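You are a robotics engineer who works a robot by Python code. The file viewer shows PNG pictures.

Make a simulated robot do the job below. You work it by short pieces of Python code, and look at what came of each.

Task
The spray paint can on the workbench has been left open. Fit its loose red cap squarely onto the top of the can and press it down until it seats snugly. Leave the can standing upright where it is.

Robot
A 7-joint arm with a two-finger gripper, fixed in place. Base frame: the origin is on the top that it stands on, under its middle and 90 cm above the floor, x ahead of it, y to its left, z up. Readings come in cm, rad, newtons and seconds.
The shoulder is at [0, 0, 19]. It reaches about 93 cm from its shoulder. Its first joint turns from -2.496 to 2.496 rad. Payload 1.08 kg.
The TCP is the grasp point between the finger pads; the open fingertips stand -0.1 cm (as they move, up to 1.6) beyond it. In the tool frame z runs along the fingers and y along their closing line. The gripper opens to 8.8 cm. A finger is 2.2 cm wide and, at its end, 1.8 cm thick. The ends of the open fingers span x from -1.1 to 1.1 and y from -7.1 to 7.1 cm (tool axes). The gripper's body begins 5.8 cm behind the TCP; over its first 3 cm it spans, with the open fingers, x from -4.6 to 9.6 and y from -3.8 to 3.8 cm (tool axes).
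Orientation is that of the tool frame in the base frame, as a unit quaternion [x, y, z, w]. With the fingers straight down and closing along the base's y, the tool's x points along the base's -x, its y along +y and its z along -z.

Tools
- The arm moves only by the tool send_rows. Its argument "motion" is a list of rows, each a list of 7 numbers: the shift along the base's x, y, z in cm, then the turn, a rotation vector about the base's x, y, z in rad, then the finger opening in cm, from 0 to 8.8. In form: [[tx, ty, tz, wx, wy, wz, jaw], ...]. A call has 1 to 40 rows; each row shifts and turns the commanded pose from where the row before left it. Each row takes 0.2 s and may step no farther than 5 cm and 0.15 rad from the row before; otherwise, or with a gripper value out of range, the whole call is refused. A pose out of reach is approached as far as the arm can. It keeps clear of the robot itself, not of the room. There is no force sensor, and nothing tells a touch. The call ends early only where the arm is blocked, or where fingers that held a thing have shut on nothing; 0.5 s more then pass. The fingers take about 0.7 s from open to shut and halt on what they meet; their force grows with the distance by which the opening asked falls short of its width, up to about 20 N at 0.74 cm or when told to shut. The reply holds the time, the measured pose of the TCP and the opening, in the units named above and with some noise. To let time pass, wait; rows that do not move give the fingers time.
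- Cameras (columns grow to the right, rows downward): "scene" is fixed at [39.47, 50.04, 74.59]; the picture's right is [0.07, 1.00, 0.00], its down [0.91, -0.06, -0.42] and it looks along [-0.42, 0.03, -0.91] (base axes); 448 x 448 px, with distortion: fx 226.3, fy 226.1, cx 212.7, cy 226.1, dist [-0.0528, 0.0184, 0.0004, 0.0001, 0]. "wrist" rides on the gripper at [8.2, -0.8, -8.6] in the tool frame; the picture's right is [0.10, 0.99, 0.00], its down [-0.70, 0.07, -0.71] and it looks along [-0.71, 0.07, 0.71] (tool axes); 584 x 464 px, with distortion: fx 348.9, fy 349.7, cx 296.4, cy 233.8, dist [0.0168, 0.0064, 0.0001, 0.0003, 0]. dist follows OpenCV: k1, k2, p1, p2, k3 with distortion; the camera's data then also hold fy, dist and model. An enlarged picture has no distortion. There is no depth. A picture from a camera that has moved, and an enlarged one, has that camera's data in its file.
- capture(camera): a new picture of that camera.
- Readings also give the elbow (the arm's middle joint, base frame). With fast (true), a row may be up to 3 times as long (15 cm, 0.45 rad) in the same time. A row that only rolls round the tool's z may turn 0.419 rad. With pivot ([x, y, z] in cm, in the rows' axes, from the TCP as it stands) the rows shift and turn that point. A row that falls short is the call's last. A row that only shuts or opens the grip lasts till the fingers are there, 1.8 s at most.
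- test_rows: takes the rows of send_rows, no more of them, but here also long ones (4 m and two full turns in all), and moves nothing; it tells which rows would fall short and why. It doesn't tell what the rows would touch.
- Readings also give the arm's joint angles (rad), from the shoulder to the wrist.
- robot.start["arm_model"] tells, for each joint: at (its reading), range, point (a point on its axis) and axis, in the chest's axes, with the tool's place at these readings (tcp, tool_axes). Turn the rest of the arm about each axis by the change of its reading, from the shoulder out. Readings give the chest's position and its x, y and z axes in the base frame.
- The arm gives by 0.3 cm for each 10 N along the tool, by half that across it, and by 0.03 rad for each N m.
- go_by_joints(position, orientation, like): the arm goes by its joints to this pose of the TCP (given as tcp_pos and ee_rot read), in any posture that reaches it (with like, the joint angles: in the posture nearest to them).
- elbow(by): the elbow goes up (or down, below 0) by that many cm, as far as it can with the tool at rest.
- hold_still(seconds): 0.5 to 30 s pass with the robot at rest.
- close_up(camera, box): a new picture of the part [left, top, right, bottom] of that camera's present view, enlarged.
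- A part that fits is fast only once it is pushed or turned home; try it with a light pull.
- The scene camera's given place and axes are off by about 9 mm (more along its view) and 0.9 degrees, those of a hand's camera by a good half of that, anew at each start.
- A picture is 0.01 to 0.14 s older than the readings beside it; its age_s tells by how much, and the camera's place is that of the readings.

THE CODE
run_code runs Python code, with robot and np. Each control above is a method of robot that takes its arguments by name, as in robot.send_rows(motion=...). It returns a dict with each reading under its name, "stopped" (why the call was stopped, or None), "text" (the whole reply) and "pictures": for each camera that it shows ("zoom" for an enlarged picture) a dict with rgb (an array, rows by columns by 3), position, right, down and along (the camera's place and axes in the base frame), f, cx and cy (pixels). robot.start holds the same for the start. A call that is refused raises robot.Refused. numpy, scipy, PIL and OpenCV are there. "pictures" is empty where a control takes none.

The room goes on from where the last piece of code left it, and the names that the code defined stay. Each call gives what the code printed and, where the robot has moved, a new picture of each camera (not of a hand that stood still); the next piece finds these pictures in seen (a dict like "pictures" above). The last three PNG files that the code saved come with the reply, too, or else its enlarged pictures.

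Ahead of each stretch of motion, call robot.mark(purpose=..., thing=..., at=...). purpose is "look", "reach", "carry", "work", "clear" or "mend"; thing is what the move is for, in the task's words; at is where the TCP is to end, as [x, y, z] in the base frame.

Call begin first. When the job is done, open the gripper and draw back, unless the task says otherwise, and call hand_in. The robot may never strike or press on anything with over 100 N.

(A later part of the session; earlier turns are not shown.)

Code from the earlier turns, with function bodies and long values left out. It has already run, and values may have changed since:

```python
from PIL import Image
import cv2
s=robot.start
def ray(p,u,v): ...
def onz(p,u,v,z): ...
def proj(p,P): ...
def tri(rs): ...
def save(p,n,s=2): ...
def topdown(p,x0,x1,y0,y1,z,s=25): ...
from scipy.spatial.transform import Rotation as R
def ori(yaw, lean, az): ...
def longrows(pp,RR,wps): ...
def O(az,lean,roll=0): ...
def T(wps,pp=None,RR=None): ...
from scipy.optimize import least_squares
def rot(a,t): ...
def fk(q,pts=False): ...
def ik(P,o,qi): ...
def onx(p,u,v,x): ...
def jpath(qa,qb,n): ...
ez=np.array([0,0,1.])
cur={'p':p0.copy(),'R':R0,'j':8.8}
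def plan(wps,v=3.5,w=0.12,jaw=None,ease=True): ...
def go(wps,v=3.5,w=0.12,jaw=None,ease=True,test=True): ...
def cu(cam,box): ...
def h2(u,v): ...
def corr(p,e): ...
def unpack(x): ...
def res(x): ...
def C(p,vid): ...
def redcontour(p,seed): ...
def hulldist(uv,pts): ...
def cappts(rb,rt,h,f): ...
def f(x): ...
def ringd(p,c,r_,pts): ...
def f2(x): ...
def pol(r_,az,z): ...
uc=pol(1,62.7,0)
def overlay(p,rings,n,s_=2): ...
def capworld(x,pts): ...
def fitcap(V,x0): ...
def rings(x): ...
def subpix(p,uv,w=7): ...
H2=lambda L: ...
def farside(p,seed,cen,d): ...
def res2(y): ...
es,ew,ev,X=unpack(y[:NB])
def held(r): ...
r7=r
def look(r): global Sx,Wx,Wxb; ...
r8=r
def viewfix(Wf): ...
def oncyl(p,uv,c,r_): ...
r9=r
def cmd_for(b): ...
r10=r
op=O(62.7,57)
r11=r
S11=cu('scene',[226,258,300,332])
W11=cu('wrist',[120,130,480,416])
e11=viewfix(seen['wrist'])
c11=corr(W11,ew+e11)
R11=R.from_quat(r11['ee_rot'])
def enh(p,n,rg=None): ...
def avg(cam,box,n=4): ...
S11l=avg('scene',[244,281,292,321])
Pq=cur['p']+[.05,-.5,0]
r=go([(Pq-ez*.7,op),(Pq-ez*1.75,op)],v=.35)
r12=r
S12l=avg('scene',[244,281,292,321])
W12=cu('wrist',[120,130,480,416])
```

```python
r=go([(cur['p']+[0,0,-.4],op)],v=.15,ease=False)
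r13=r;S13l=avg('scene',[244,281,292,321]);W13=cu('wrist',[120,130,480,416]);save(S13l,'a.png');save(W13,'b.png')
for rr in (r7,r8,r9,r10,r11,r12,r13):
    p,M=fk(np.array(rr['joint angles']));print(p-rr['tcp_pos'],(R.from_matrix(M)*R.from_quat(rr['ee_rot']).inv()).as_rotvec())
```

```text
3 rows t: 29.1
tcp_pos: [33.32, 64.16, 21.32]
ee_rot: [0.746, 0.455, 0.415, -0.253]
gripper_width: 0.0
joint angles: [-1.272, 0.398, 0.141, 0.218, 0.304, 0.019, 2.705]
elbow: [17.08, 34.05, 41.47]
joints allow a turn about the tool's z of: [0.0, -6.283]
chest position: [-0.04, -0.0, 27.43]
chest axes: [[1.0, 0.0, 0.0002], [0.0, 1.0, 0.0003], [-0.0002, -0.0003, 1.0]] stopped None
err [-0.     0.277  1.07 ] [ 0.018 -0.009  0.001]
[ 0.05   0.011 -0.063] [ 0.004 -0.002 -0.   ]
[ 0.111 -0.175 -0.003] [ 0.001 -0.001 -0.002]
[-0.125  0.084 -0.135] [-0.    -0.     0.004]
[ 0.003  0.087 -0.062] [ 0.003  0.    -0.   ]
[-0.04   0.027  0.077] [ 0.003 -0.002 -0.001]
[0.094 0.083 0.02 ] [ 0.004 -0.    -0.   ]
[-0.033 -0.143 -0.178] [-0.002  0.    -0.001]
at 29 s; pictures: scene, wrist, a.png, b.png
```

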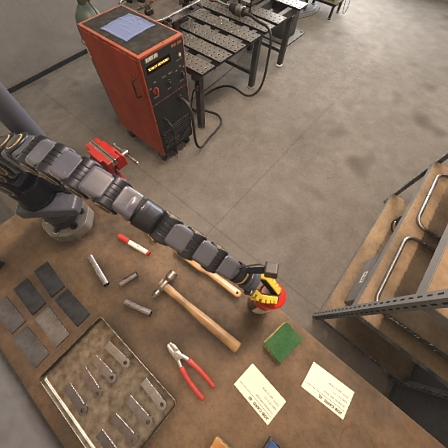

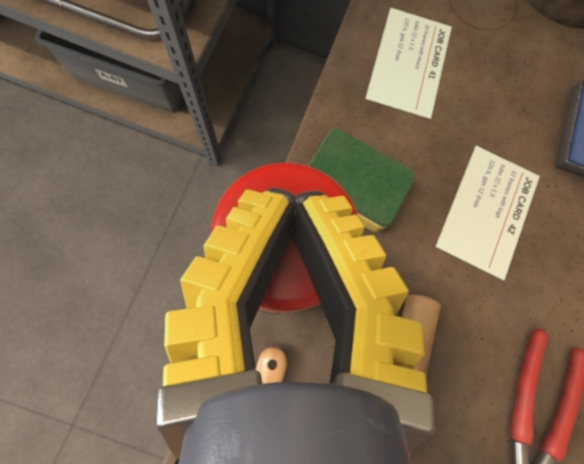

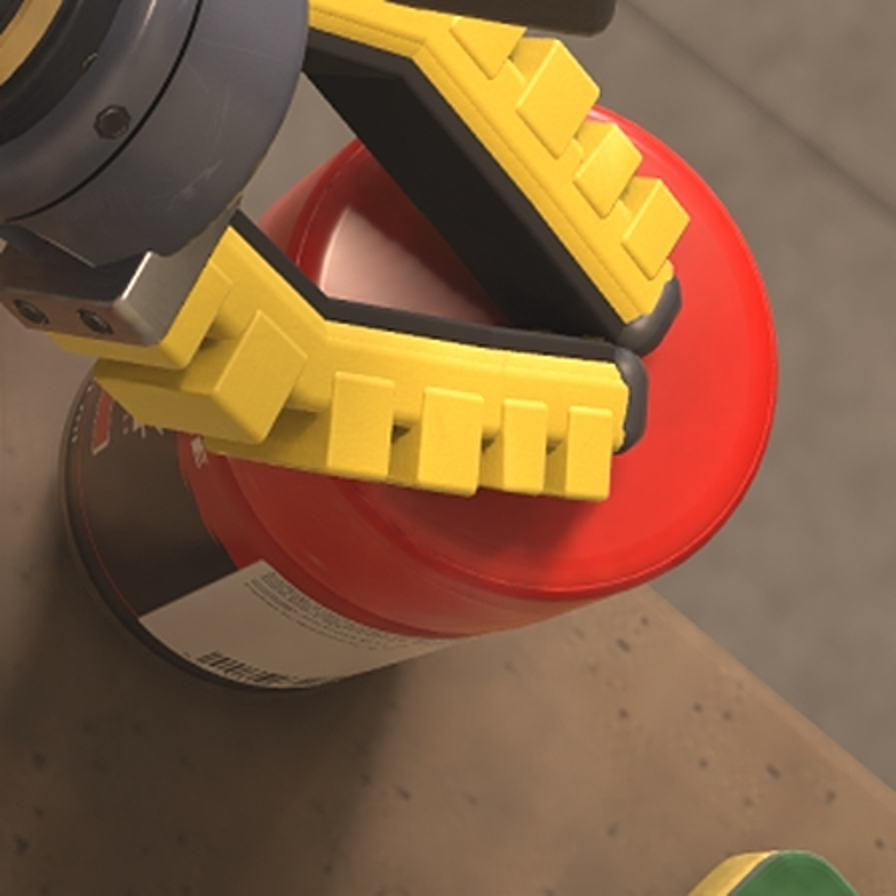

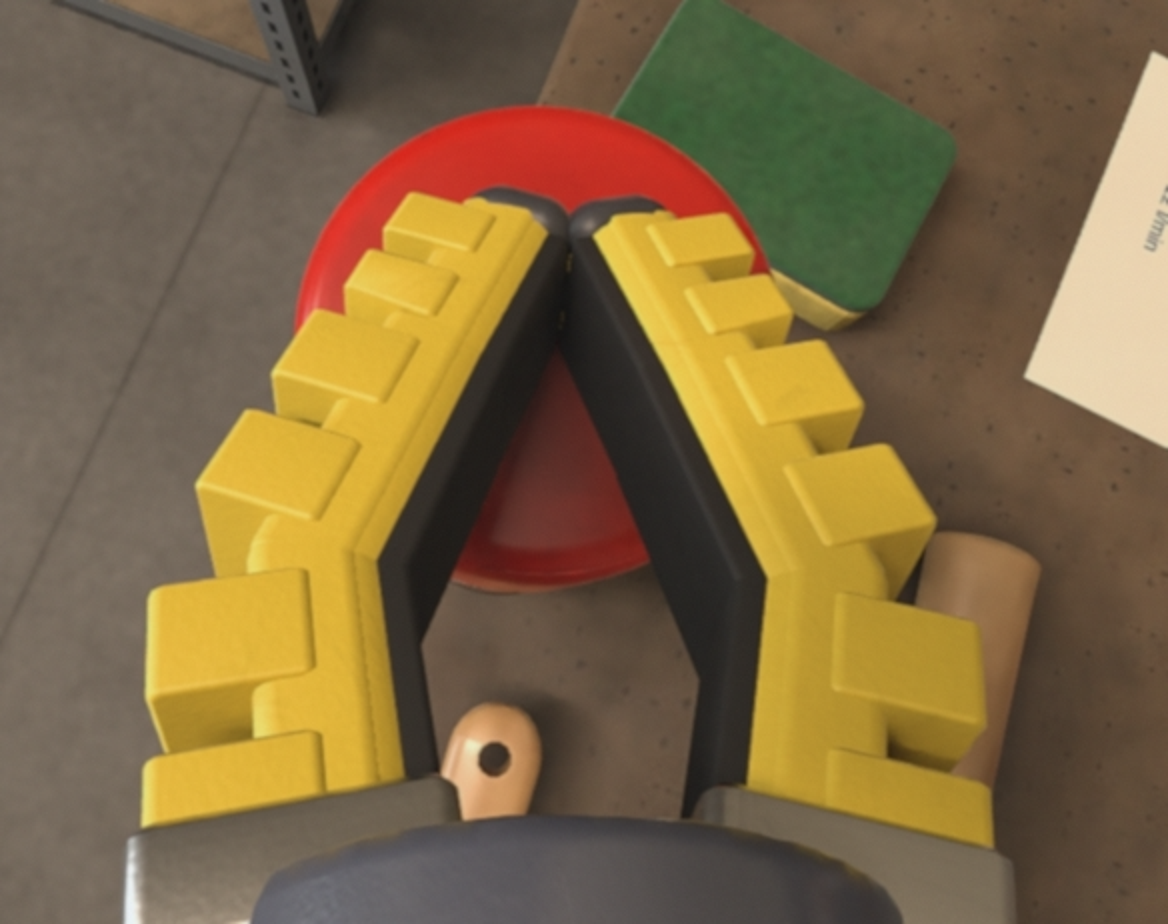

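```python
def gray(p): return cv2.cvtColor(p['rgb'],cv2.COLOR_RGB2GRAY)
def track(pa,pb,mask):
    ga,gb=gray(pa).astype(np.float32),gray(pb).astype(np.float32);gb*=ga[mask>0].mean()/gb[mask>0].mean()
    ga=ga.astype(np.uint8);gb=np.clip(gb,0,255).astype(np.uint8)
    a=cv2.goodFeaturesToTrack(ga,80,.004,8,mask=mask);b,st,_=cv2.calcOpticalFlowPyrLK(ga,gb,a,None,winSize=(17,17),maxLevel=1)
    return a[st[:,0]>0,0],b[st[:,0]>0,0]
m=np.zeros(gray(W12).shape,np.uint8);m[5:55,330:580]=1;m[55:170,420:580]=1;m[170:450,530:580]=1;m[358:398,235:262]=1
a,b=track(W12,W13,m);c12=C(W12,None);Pw=np.array([onz(c12,*uv,0) for uv in a])
so=least_squares(lambda e:np.r_[(proj(corr(c12,e),Pw)-b).ravel(),e[:3]/1.,e[3:]/.05],np.zeros(6),loss='cauchy',f_scale=.2);print(len(a),corr(c12,so.x)['position']-c12['position'],so.x[3:],np.median(abs(so.fun)))
def edge(p,cen,angs,r0,r1):
    im=p['rgb'].astype(np.float32);f_=cv2.GaussianBlur(im[...,0]-im[...,1],(0,0),.7);out=[]
    for a_ in np.radians(angs):
        rs=np.arange(r0,r1,.1,dtype=np.float32);xs=(cen[0]+rs*np.cos(a_)).astype(np.float32);ys=(cen[1]+rs*np.sin(a_)).astype(np.float32)
        v=cv2.remap(f_,xs[None],ys[None],cv2.INTER_LINEAR)[0];t_=(v[:30].mean()+v[-30:].mean())/2;i=np.where(v>t_)[0][-1];out.append((xs[i],ys[i]))
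    return np.array(out)
for nm,p in (('11',S11l),('12',S12l),('13',S13l)):
    E=edge(p,(267,170),range(-15,70,12),112,142);print(nm,np.linalg.norm(E-[267,170],axis=1))
for nm,p in (('12',W12),('13',W13)):
    E=edge(p,(270,172),range(-165,-25,15),110,135);print(nm,np.linalg.norm(E-[270,172],axis=1))
m=np.zeros((448,448),np.uint8);m[272:290,120:145]=1;m[300:340,65:150]=1
for p in (S12l,S13l):
    a,b=track(S11l,p,m);print(np.c_[a,b-a][:5])
```

```text
80 [ 0.035 -0.068 -0.09 ] [ 0.003 -0.002  0.001] 0.07133509448583197
11 [117.9 119.8 122.5 125.6 128.2 130.1 130.5 130.8]
12 [119.  121.2 123.9 127.2 129.9 131.8 132.2 130.7]
13 [117.5 119.6 122.7 125.8 128.8 130.8 131.6 130.4]
12 [123.5 123.  122.4 121.2 120.3 119.6 119.  119.2 119.5 121.5]
13 [123.6 123.1 122.3 121.1 120.1 119.5 118.8 119.1 119.3 121.5]
[[ 70.    309.      0.089   0.038]
 [112.    335.      0.085  -0.002]
 [104.    331.      0.056   0.011]
 [121.    332.      0.108  -0.034]
 [130.    279.      0.099   0.045]]
[[ 70.    309.      0.262   0.208]
 [112.    335.      0.402   0.185]
 [104.    331.      0.348   0.188]
 [121.    332.      0.408   0.162]
 [130.    279.      0.848   0.745]]
at 29 s; pictures: none, as the robot has not moved
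```

```python
Pg=np.array([33.2,63.95,18.3])
robot.mark(purpose='reach',thing='red cap',at=Pg.tolist())
rows=[[0,0,.5,0,0,0,0.],[0,0,.8,0,0,0,0.],[0,0,.7,0,0,0,0.],[0,0,0,0,0,0,8.0]]
cur['p']=cur['p']+ez*2.0;cur['j']=8.0
rows+=plan([(Pg,op)],v=1.4)
print(robot.test_rows(motion=rows)['text'])
r=robot.send_rows(motion=rows);cur['p']=Pg;print(r['text'],np.array(r['tcp_pos'])-cur['p'],r['stopped'])
r14=r;S14l=avg('scene',[244,281,292,321]);W14b=cu('wrist',[220,250,350,353]);save(S14l,'a.png')
```

```text
every row is in reach
t: 32.2
tcp_pos: [33.32, 63.87, 18.52]
ee_rot: [0.75, 0.456, 0.41, -0.248]
gripper_width: 8.04
joint angles: [-1.414, 0.424, 0.244, 0.194, 0.557, 0.03, 2.388]
elbow: [16.8, 34.41, 38.97]
joints allow a turn about the tool's z of: [0.873, 0.0]
chest position: [-0.04, 0.01, 27.43]
chest axes: [[1.0, 0.0, 0.0], [0.0, 1.0, 0.0], [0.0, 0.0, 1.0]]
stopped in row 9: the arm was blocked; the commanded pose is now the measured one [ 0.12 -0.08  0.22] stopped in row 9: the arm was blocked; the commanded pose is now the measured one
at 32 s; pictures: scene, wrist, a.png
```

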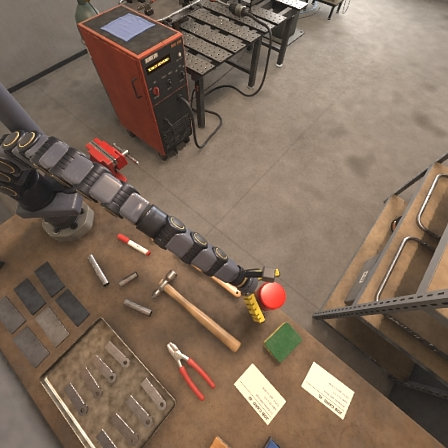

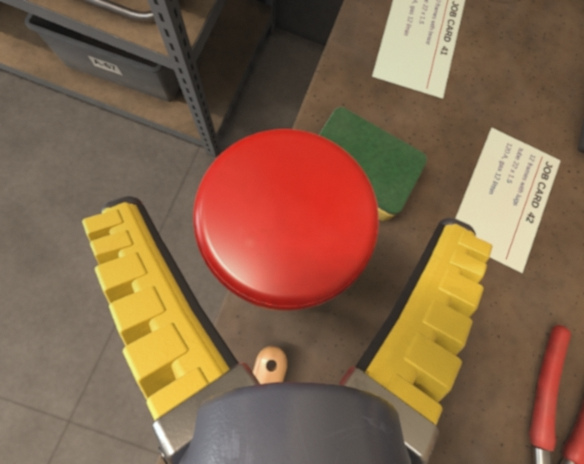

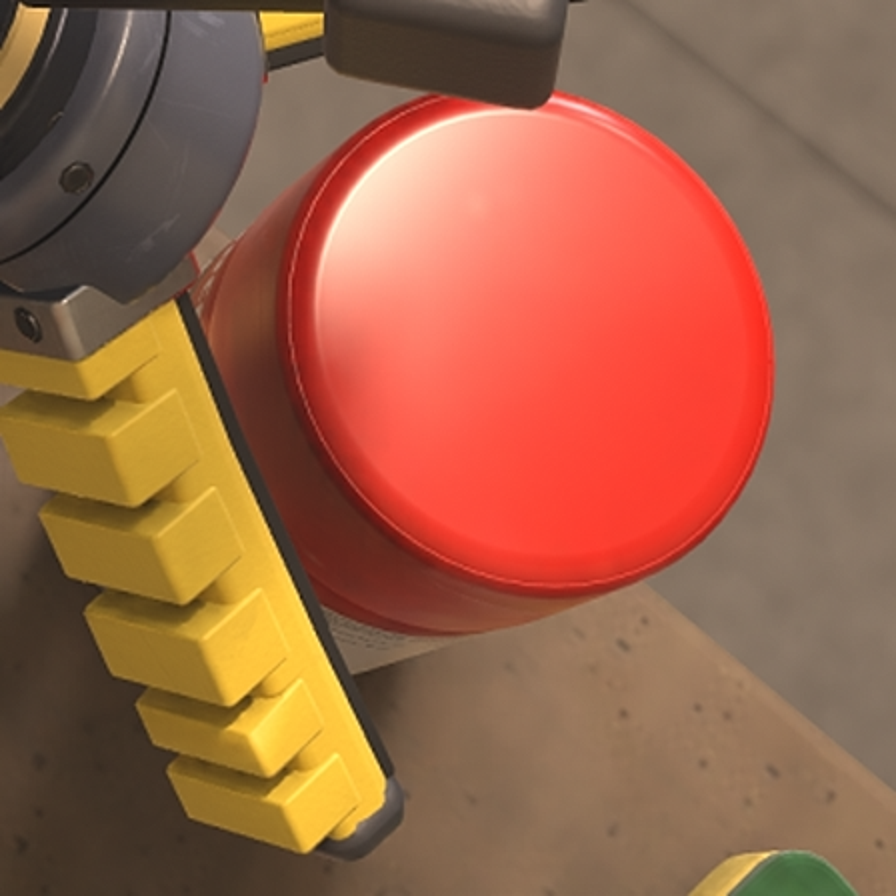

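```python
cur['p']=np.array(r14['tcp_pos']);cur['R']=R.from_quat(r14['ee_rot'])
save(cu('scene',[0,70,150,220]),'a.png')
for rr in (s,r11,r12,r13,r14):
    p,M,pts=fk(np.array(rr['joint angles']),True);print(rr['joint angles'],pts[3],pts[4],pts[5],pts[6])
for rows in ([[-.2,.2,0,0,0,0,8],[0,0,.5,0,0,0,5.4],[0,0,-.5,0,0,0,5.4]],):
    print(robot.test_rows(motion=rows)['text'])
E=edge(S14l,(267,170),range(-15,70,12),112,142);print(np.linalg.norm(E-[267,170],axis=1))
for j1 in (-1.41,-1.3,-1.2,-1.1,-1.0,-.9):
    M=cur['R'].as_matrix()
    so=least_squares(lambda q:np.r_[fk(np.r_[j1,q])[0]-cur['p'],20*R.from_matrix(fk(np.r_[j1,q])[1]@M.T).as_rotvec()],np.array(r14['joint angles'][1:]));print(j1,so.x,round(so.cost,4),fk(np.r_[j1,so.x],True)[2][9])
```

```text
[-1.251, 0.269, -0.281, 0.124, 0.384, 0.581, 1.747] [ 1.37   4.137 37.648] [ 2.641  7.976 41.521] [ 2.389 12.153 45.242] [ 0.632 16.34  48.52 ]
[-1.264, 0.398, 0.127, 0.201, 0.07, 0.045, 2.957] [ 1.864  5.884 36.52 ] [ 3.437 10.848 38.58 ] [ 5.673 15.558 40.624] [ 8.536 19.937 42.619]
[-1.299, 0.398, 0.161, 0.213, 0.258, 0.024, 2.735] [ 1.657  5.945 36.52 ] [ 3.055 10.961 38.58 ] [ 5.299 15.672 40.614] [ 8.333 19.954 42.569]
[-1.272, 0.398, 0.141, 0.218, 0.304, 0.019, 2.705] [ 1.817  5.899 36.52 ] [ 3.35  10.875 38.58 ] [ 5.619 15.57  40.62 ] [ 8.581 19.891 42.6  ]
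[-1.414, 0.424, 0.244, 0.194, 0.557, 0.03, 2.388] [ 1.016  6.424 36.248] [ 1.851 11.71  37.897] [ 3.999 16.628 39.497] [ 7.33  20.888 40.953]
every row is in reach
[116.5 118.3 120.9 123.9 126.5 128.6 129.1 128.2]
-1.41 [0.421 0.243 0.198 0.578 0.028 2.364] 0.0 [16.815 34.283 39.13 ]
-1.3 [0.416 0.162 0.214 0.729 0.014 2.271] 0.0 [17.309 34.312 39.591]
-1.2 [0.413 0.086 0.222 0.928 0.006 2.136] 0.0 [17.627 34.315 39.842]
-1.1 [0.412 0.008 0.225 0.488 0.001 2.644] 0.0 [17.854 34.261 39.935]
-1.0 [ 0.413 -0.07   0.223  2.208 -0.005  0.993] 0.0 [18.032 34.125 39.873]
-0.9 [ 0.415 -0.147  0.216  2.389 -0.012  0.877] 0.0 [18.208 33.885 39.655]
at 32 s; pictures: scene, wrist, a.png
```

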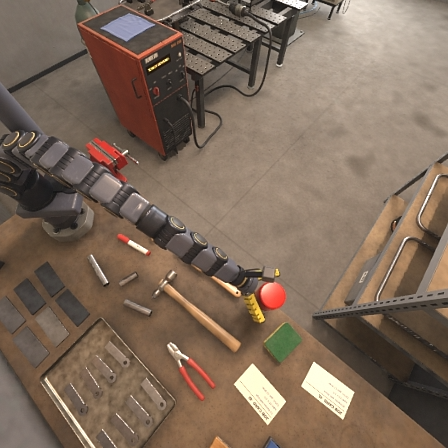

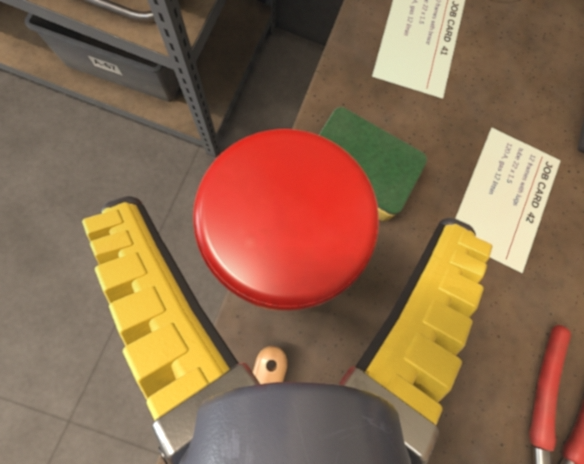

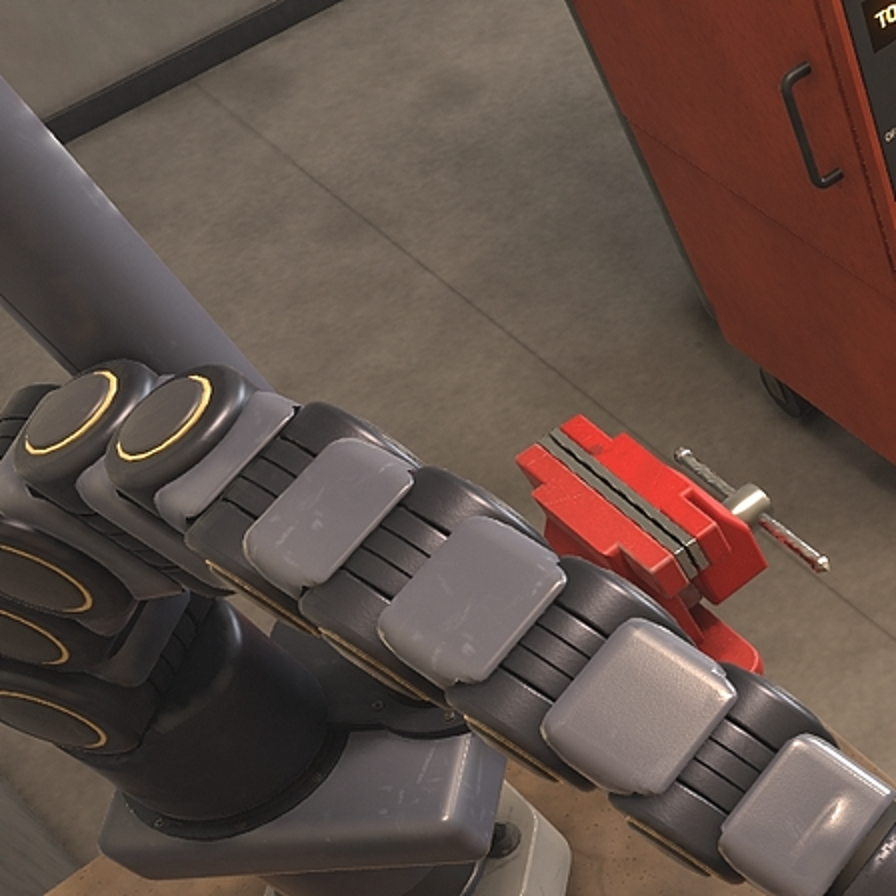

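```python
robot.mark(purpose='mend',thing='red cap',at=cur['p'].tolist())
try:
    r=robot.elbow(by=1.0);print(r['text'],r['stopped'])
except robot.Refused as e: print('refused',e)
```

```text
t: 33.4
tcp_pos: [33.26, 64.0, 18.57]
ee_rot: [0.751, 0.457, 0.408, -0.248]
gripper_width: 8.04
joint angles: [-1.272, 0.417, 0.14, 0.213, 0.632, 0.014, 2.391]
elbow: [17.25, 34.48, 39.85]
chest position: [-0.04, 0.01, 27.43]
chest axes: [[1.0, 0.0, 0.0], [0.0, 1.0, 0.0], [0.0, 0.0, 1.0]] None
at 33 s; pictures: scene, wrist
```

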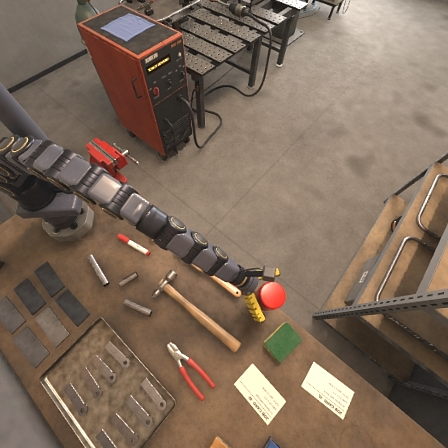

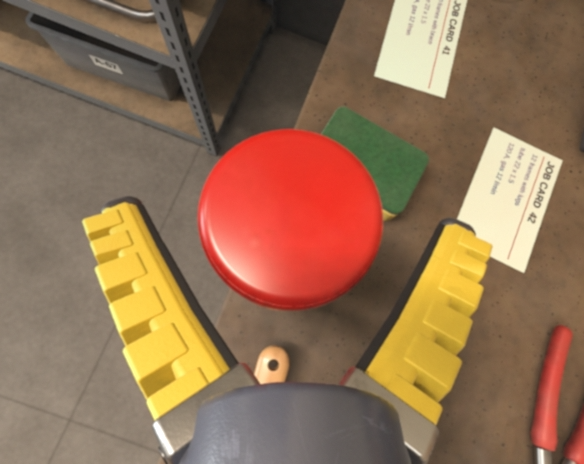

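```python
robot.mark(purpose='work',thing='red cap',at=(cur['p']+[-.08,.05,.5]).tolist())
r=robot.send_rows(motion=[[-.08,.05,0,0,0,0,7.2],[0,0,0,0,0,0,6.5],[0,0,0,0,0,0,5.9],[0,0,0,0,0,0,5.2]]);cur['p']=cur['p']+[-.08,.05,0];cur['j']=5.2;print(r['text'])
S15l=avg('scene',[244,281,292,321]);W15=cu('wrist',[120,90,480,376])
r=go([(cur['p']+ez*.6,cur['R'])],v=.25,ease=False)
S16l=avg('scene',[244,281,292,321]);W16=cu('wrist',[120,90,480,376])
save(S15l,'a.png');save(S16l,'b.png')
Image.fromarray(np.clip(128+4*(S16l['rgb'].astype(int)-S15l['rgb']),0,255).astype(np.uint8)).resize((896,896)).save('c.png')
```

```text
t: 34.9
tcp_pos: [33.1, 64.11, 18.46]
ee_rot: [0.749, 0.457, 0.41, -0.248]
gripper_width: 6.17
joint angles: [-1.269, 0.417, 0.136, 0.213, 0.613, 0.012, 2.412]
elbow: [17.48, 34.34, 39.67]
joints allow a turn about the tool's z of: [0.698, -6.283]
chest position: [-0.04, 0.01, 27.43]
chest axes: [[1.0, 0.0, 0.0], [0.0, 1.0, 0.0], [0.0, 0.0, 1.0]]
3 rows t: 35.6
tcp_pos: [33.24, 64.02, 18.92]
ee_rot: [0.75, 0.457, 0.408, -0.248]
gripper_width: 6.17
joint angles: [-1.265, 0.415, 0.134, 0.215, 0.567, 0.016, 2.456]
elbow: [17.35, 34.37, 39.86]
joints allow a turn about the tool's z of: [0.524, -6.283]
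chest position: [-0.04, 0.01, 27.43]
chest axes: [[1.0, 0.0, 0.0], [0.0, 1.0, -0.0001], [0.0, 0.0001, 1.0]] stopped None
err [ 0.   0.1 -0.2] [-0.003  0.003  0.002]
at 36 s; pictures: scene, wrist, a.png, b.png, c.png
```

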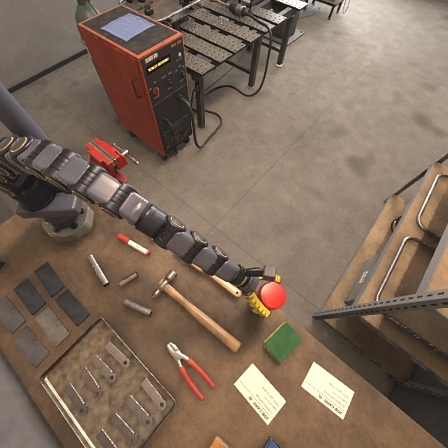

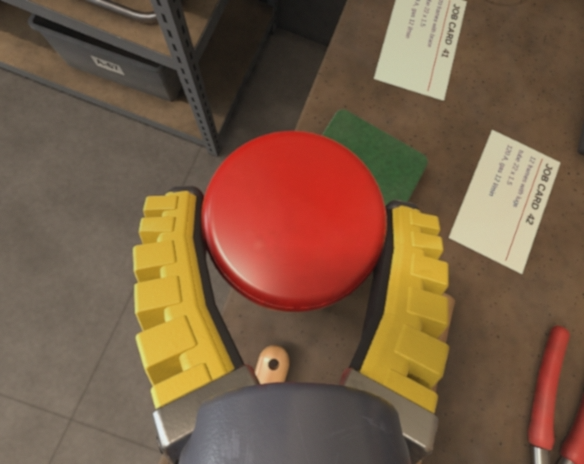

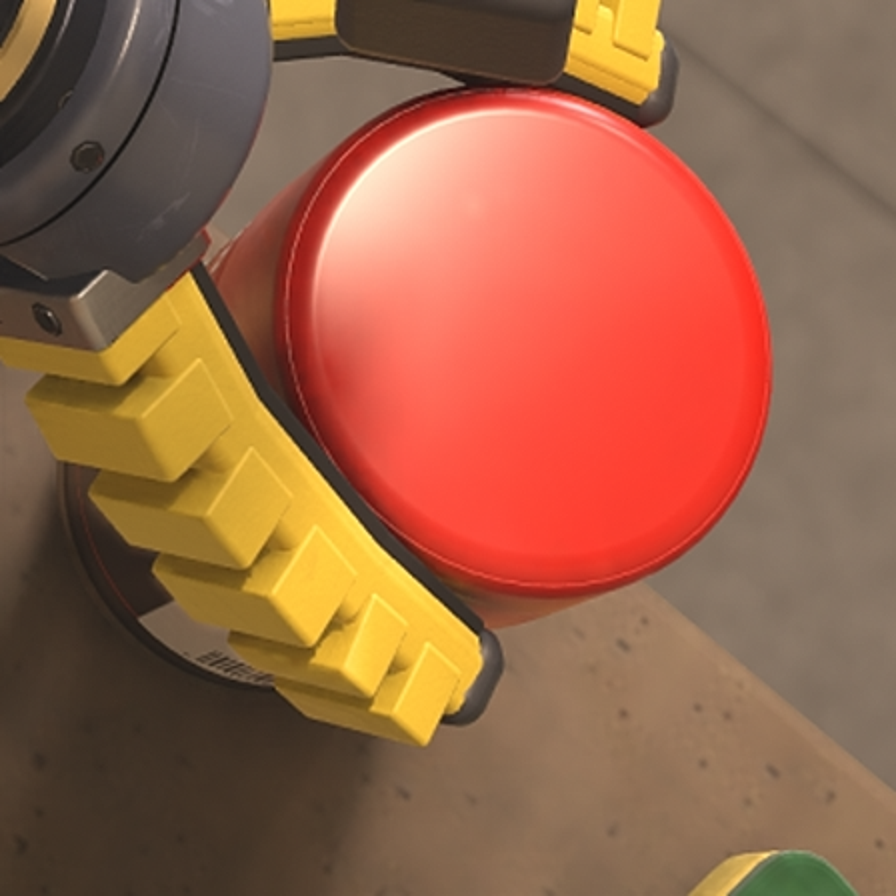

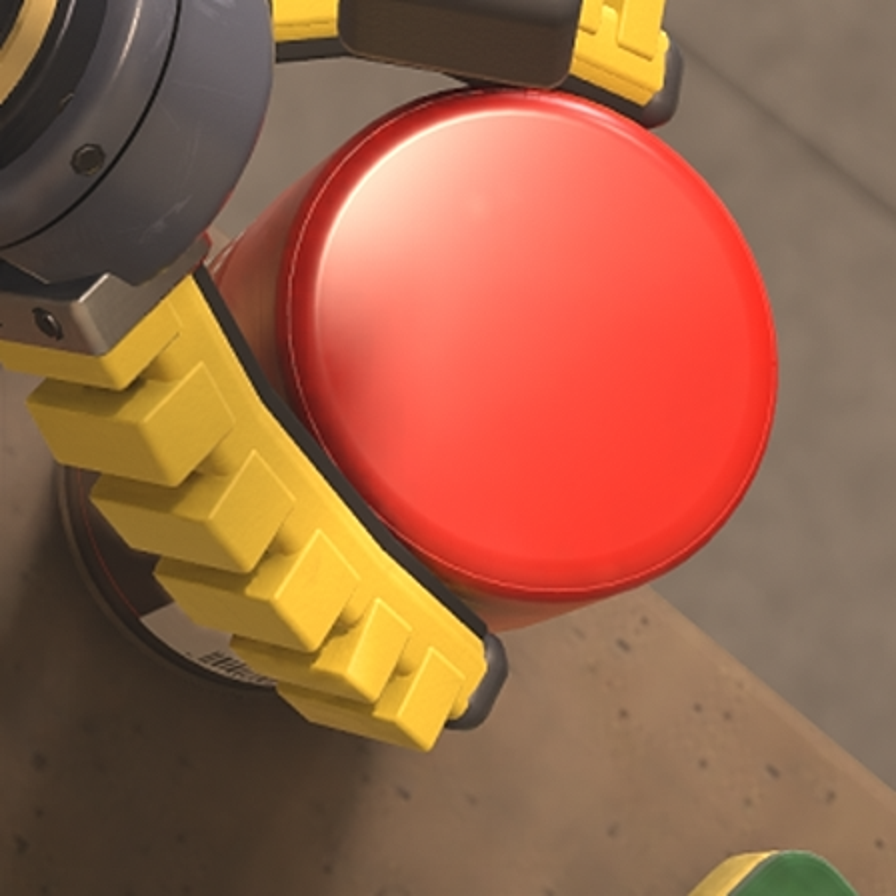

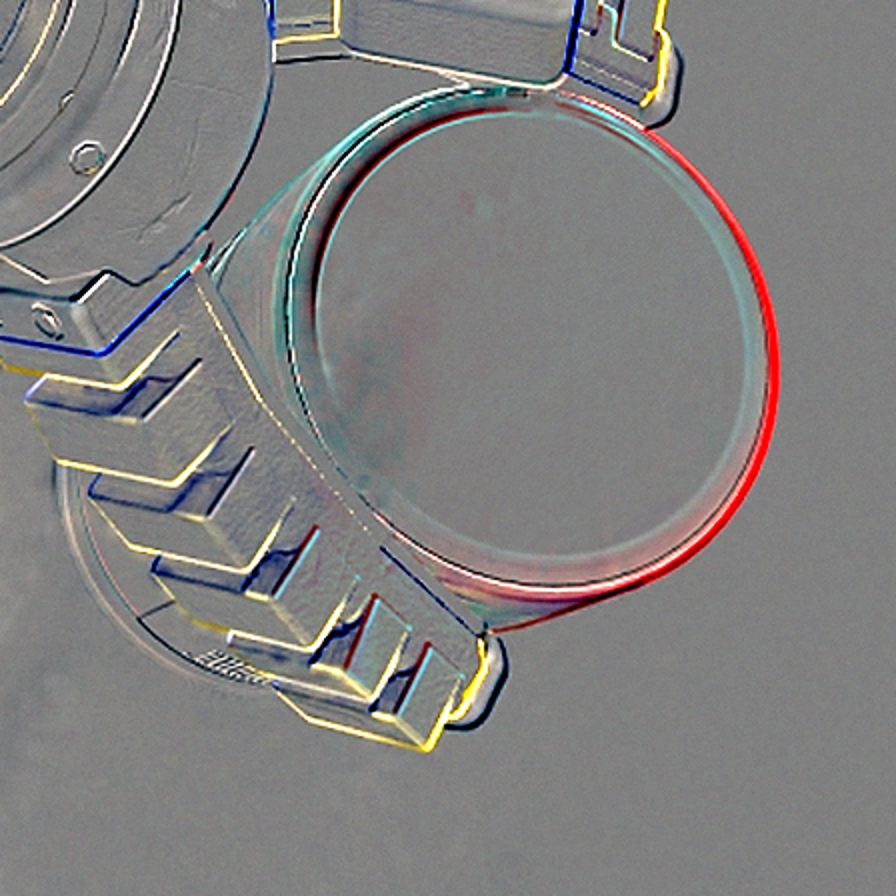

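```python
m=np.zeros((448,448),np.uint8);m[303:338,66:112]=1
a,b=track(S15l,S16l,m);print(np.c_[a,b-a])
def crop(p,b,k): return np.array(Image.fromarray(p['rgb']).crop(b).resize(((b[2]-b[0])*k,(b[3]-b[1])*k),Image.BICUBIC))
top=np.hstack([crop(p,(85,95,165,175),6) for p in (S15l,S16l)]);bt=np.hstack([crop(p,(10,225,130,345),4) for p in (S15l,S16l)])
Image.fromarray(np.clip(np.vstack([top,bt*1.6]),0,255).astype(np.uint8)).save('a.png')
Image.fromarray(np.vstack([crop(p,(150,280,420,380),4) for p in (W15,W16)])).save('b.png')
m=np.zeros(gray(W15).shape,np.uint8);m[3:30,330:580]=1;m[30:170,505:580]=1;m[170:290,545:580]=1
a,b=track(W15,W16,m);c15=C(W15,None);Pw=np.array([onz(c15,*uv,0) for uv in a])
so=least_squares(lambda e:np.r_[(proj(corr(c15,e),Pw)-b).ravel(),e[:3]/3.,e[3:]/.03],np.zeros(6),loss='cauchy',f_scale=.3);print(len(a),corr(c15,so.x)['position']-c15['position'],so.x[3:])
```

```text
[[ 69.    309.      1.003   0.002]
 [104.    332.      1.381   0.09 ]
 [ 92.    327.      1.243   0.04 ]
 [ 77.    318.      0.891  -0.142]
 [ 81.    304.     -0.138   0.685]]
57 [ 0.166 -0.087  0.457] [-0.001 -0.006  0.001]
at 36 s; pictures: a.png, b.png
```

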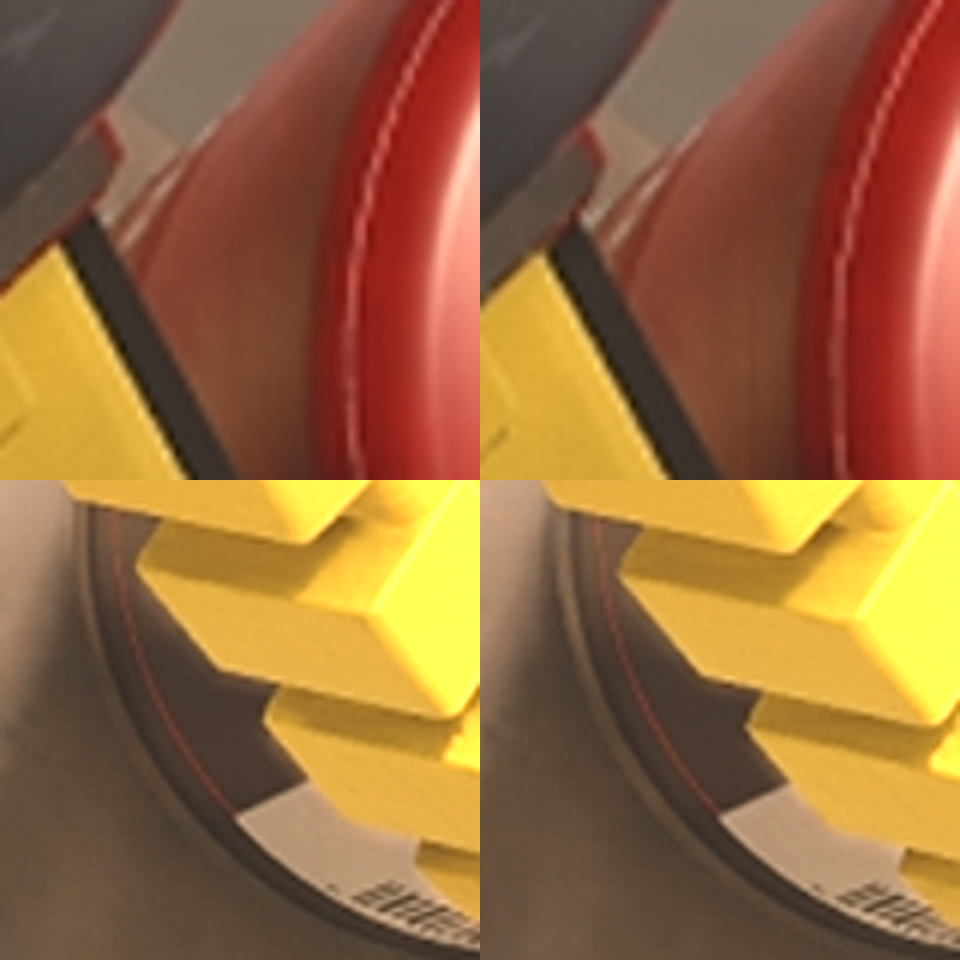

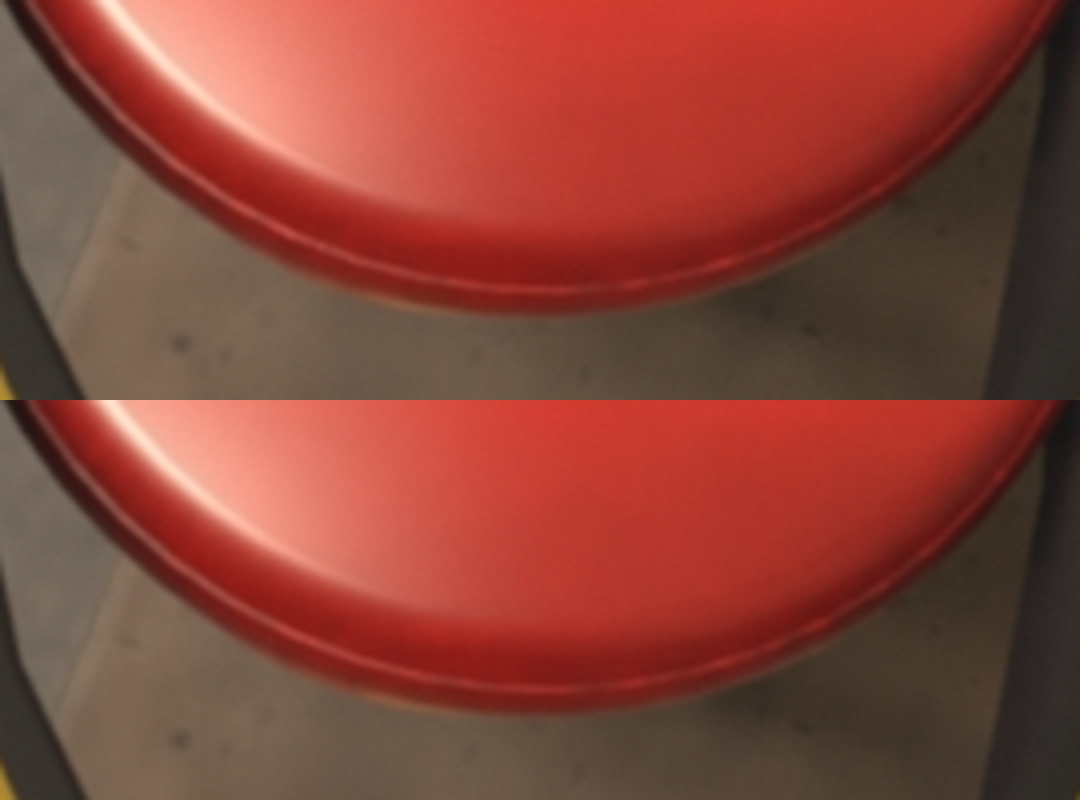

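```python
robot.mark(purpose='carry',thing='spray paint can',at=(cur['p']-ez*.65).tolist())
r=go([(cur['p']-ez*.65,cur['R'])],v=.25,ease=False)
if r and not r['stopped']:
    End=pol(63,56,30)
    robot.mark(purpose='clear',thing='red cap',at=End.tolist())
    wps=[(cur['p']+ez*4.2-uc*1.5,cur['R']),(pol(67.5,60.5,26.5),O(60.5,57)),(End,O(58,56))]
    rows=[[0,0,0,0,0,0,8.8]]+plan(wps,v=2.2,jaw=8.8)
    t=robot.test_rows(motion=rows)['text'];print(t)
    if 'every row' in t:
        r=robot.send_rows(motion=rows);cur.update(p=End,R=wps[-1][1],j=8.8);print(r['text'],r['stopped'])
        S17l=avg('scene',[244,281,292,321]);save(S17l,'a.png')
```

```text
3 rows t: 36.7
tcp_pos: [33.17, 64.2, 18.54]
ee_rot: [0.748, 0.457, 0.413, -0.247]
gripper_width: 6.17
joint angles: [-1.398, 0.424, 0.23, 0.197, 0.571, 0.024, 2.381]
elbow: [16.75, 34.42, 38.78]
joints allow a turn about the tool's z of: [1.047, 0.0]
chest position: [-0.04, 0.01, 27.43]
chest axes: [[1.0, 0.0, 0.0], [0.0, 1.0, 0.0], [0.0, 0.0, 1.0]] stopped None
err [-0.07  0.28  0.07] [ 0.001 -0.008  0.001]
every row is in reach
t: 39.6
tcp_pos: [35.14, 52.41, 30.03]
ee_rot: [0.771, 0.43, 0.411, -0.227]
gripper_width: 8.81
joint angles: [-1.056, 0.234, 0.094, 0.374, 0.541, -0.01, 2.433]
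elbow: [17.97, 24.55, 52.7]
joints allow a turn about the tool's z of: [1.92, -6.283]
chest position: [-0.04, 0.01, 27.43]
chest axes: [[1.0, 0.0, 0.0], [0.0, 1.0, 0.0], [0.0, 0.0, 1.0]] None
at 40 s; pictures: scene, wrist, a.png
```

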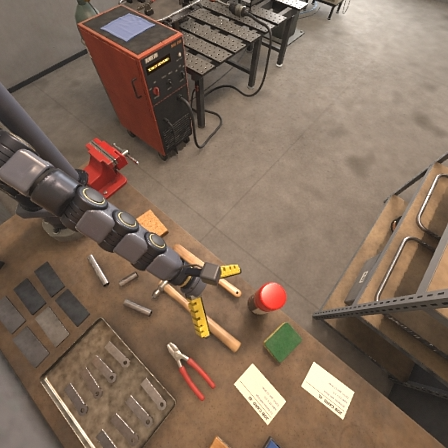

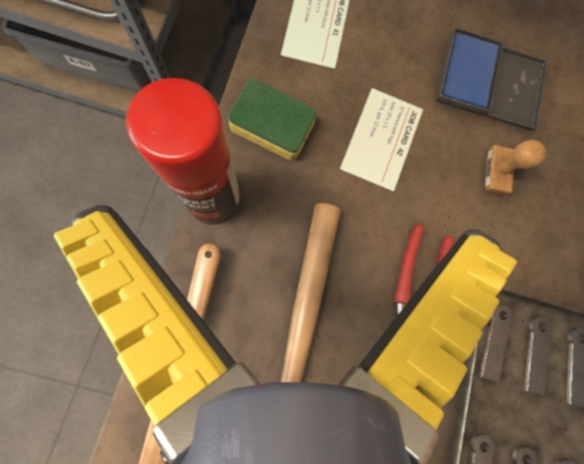

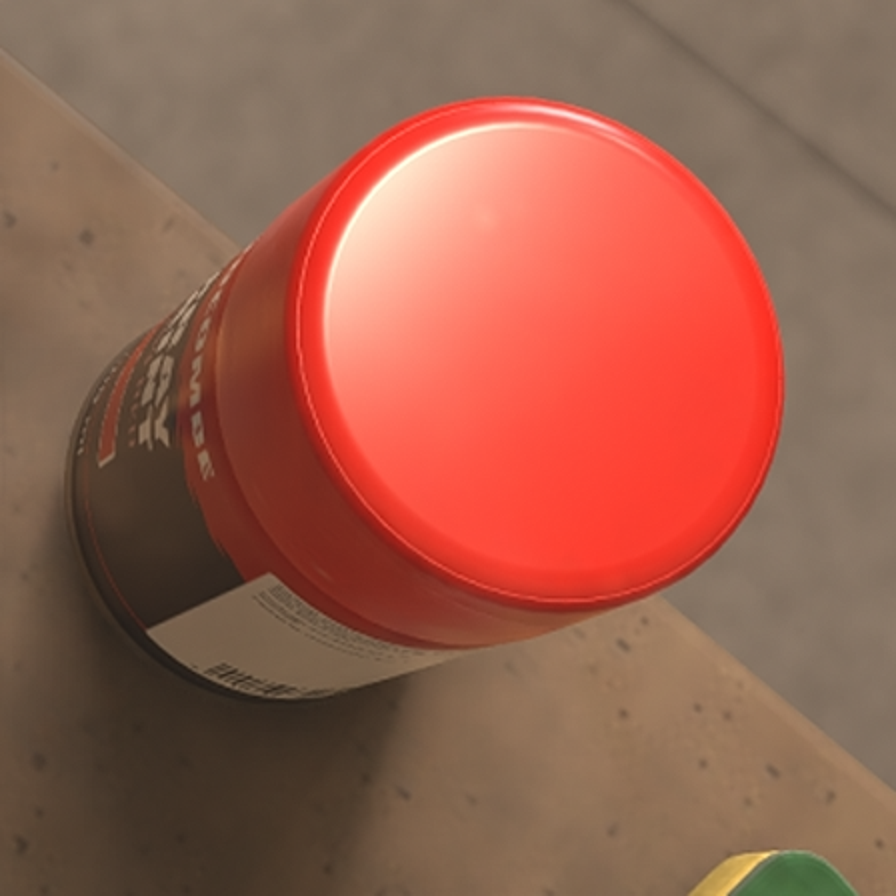

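```python
save(avg('wrist',[95,65,295,230]),'a.png')
a=s['pictures']['scene']['rgb'].astype(float);b=seen['scene']['rgb'].astype(float);b*=a[300:].mean()/b[300:].mean()
Image.fromarray(np.clip(128+2*(b-a),0,255).astype(np.uint8)).resize((896,896)).save('b.png')
print('can moved',onz(C(S17l,'S'),*h2(147,629),1)-onz(C(S11l,'S'),*h2(139,617),1))
```

```text
can moved [0.196 0.107 0.   ]
at 40 s; pictures: a.png, b.png
```

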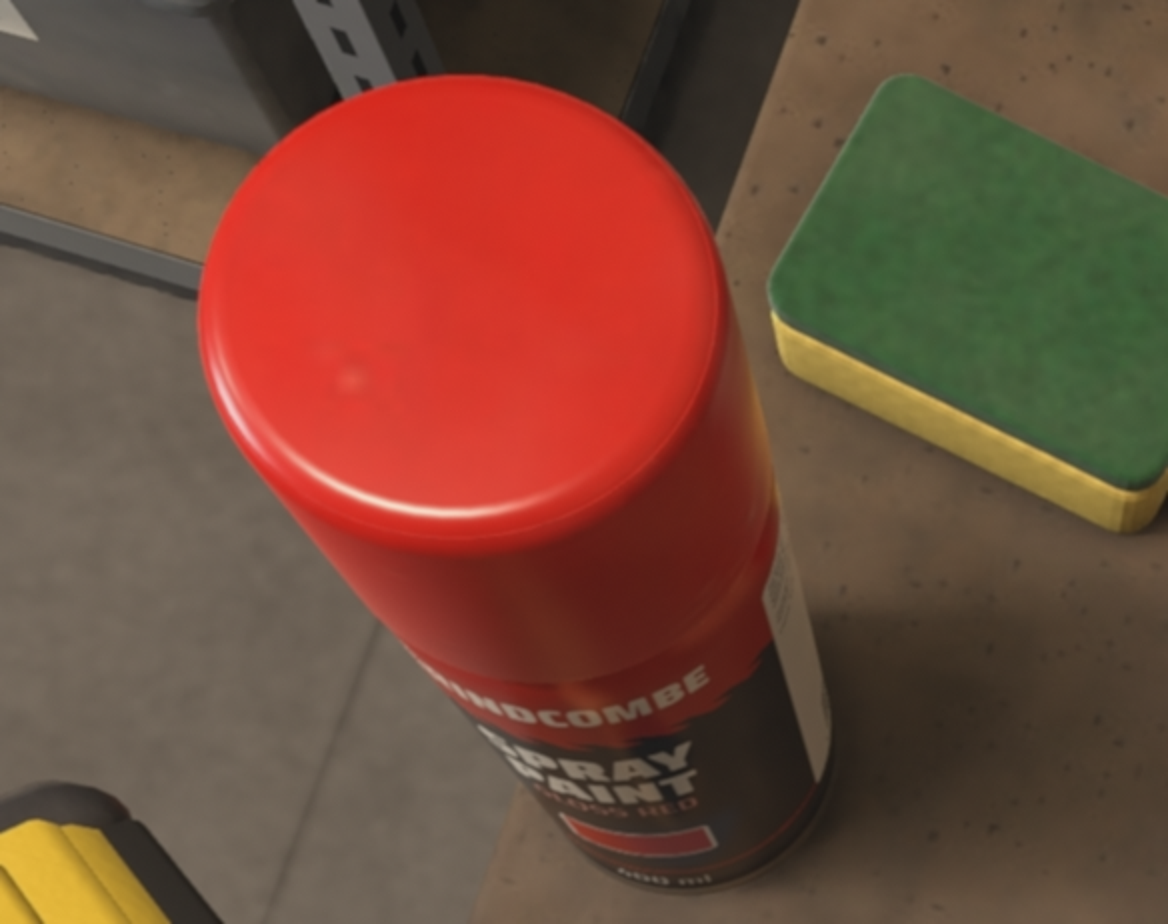

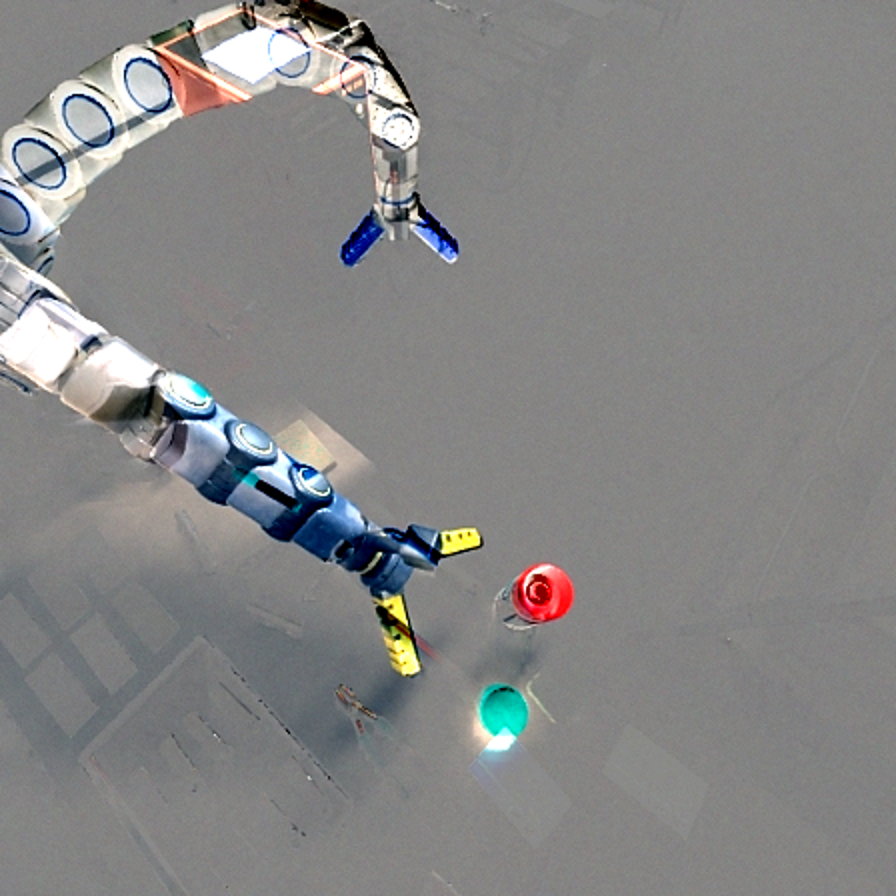

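Request:
hand_in()

```text
Handed in.
```

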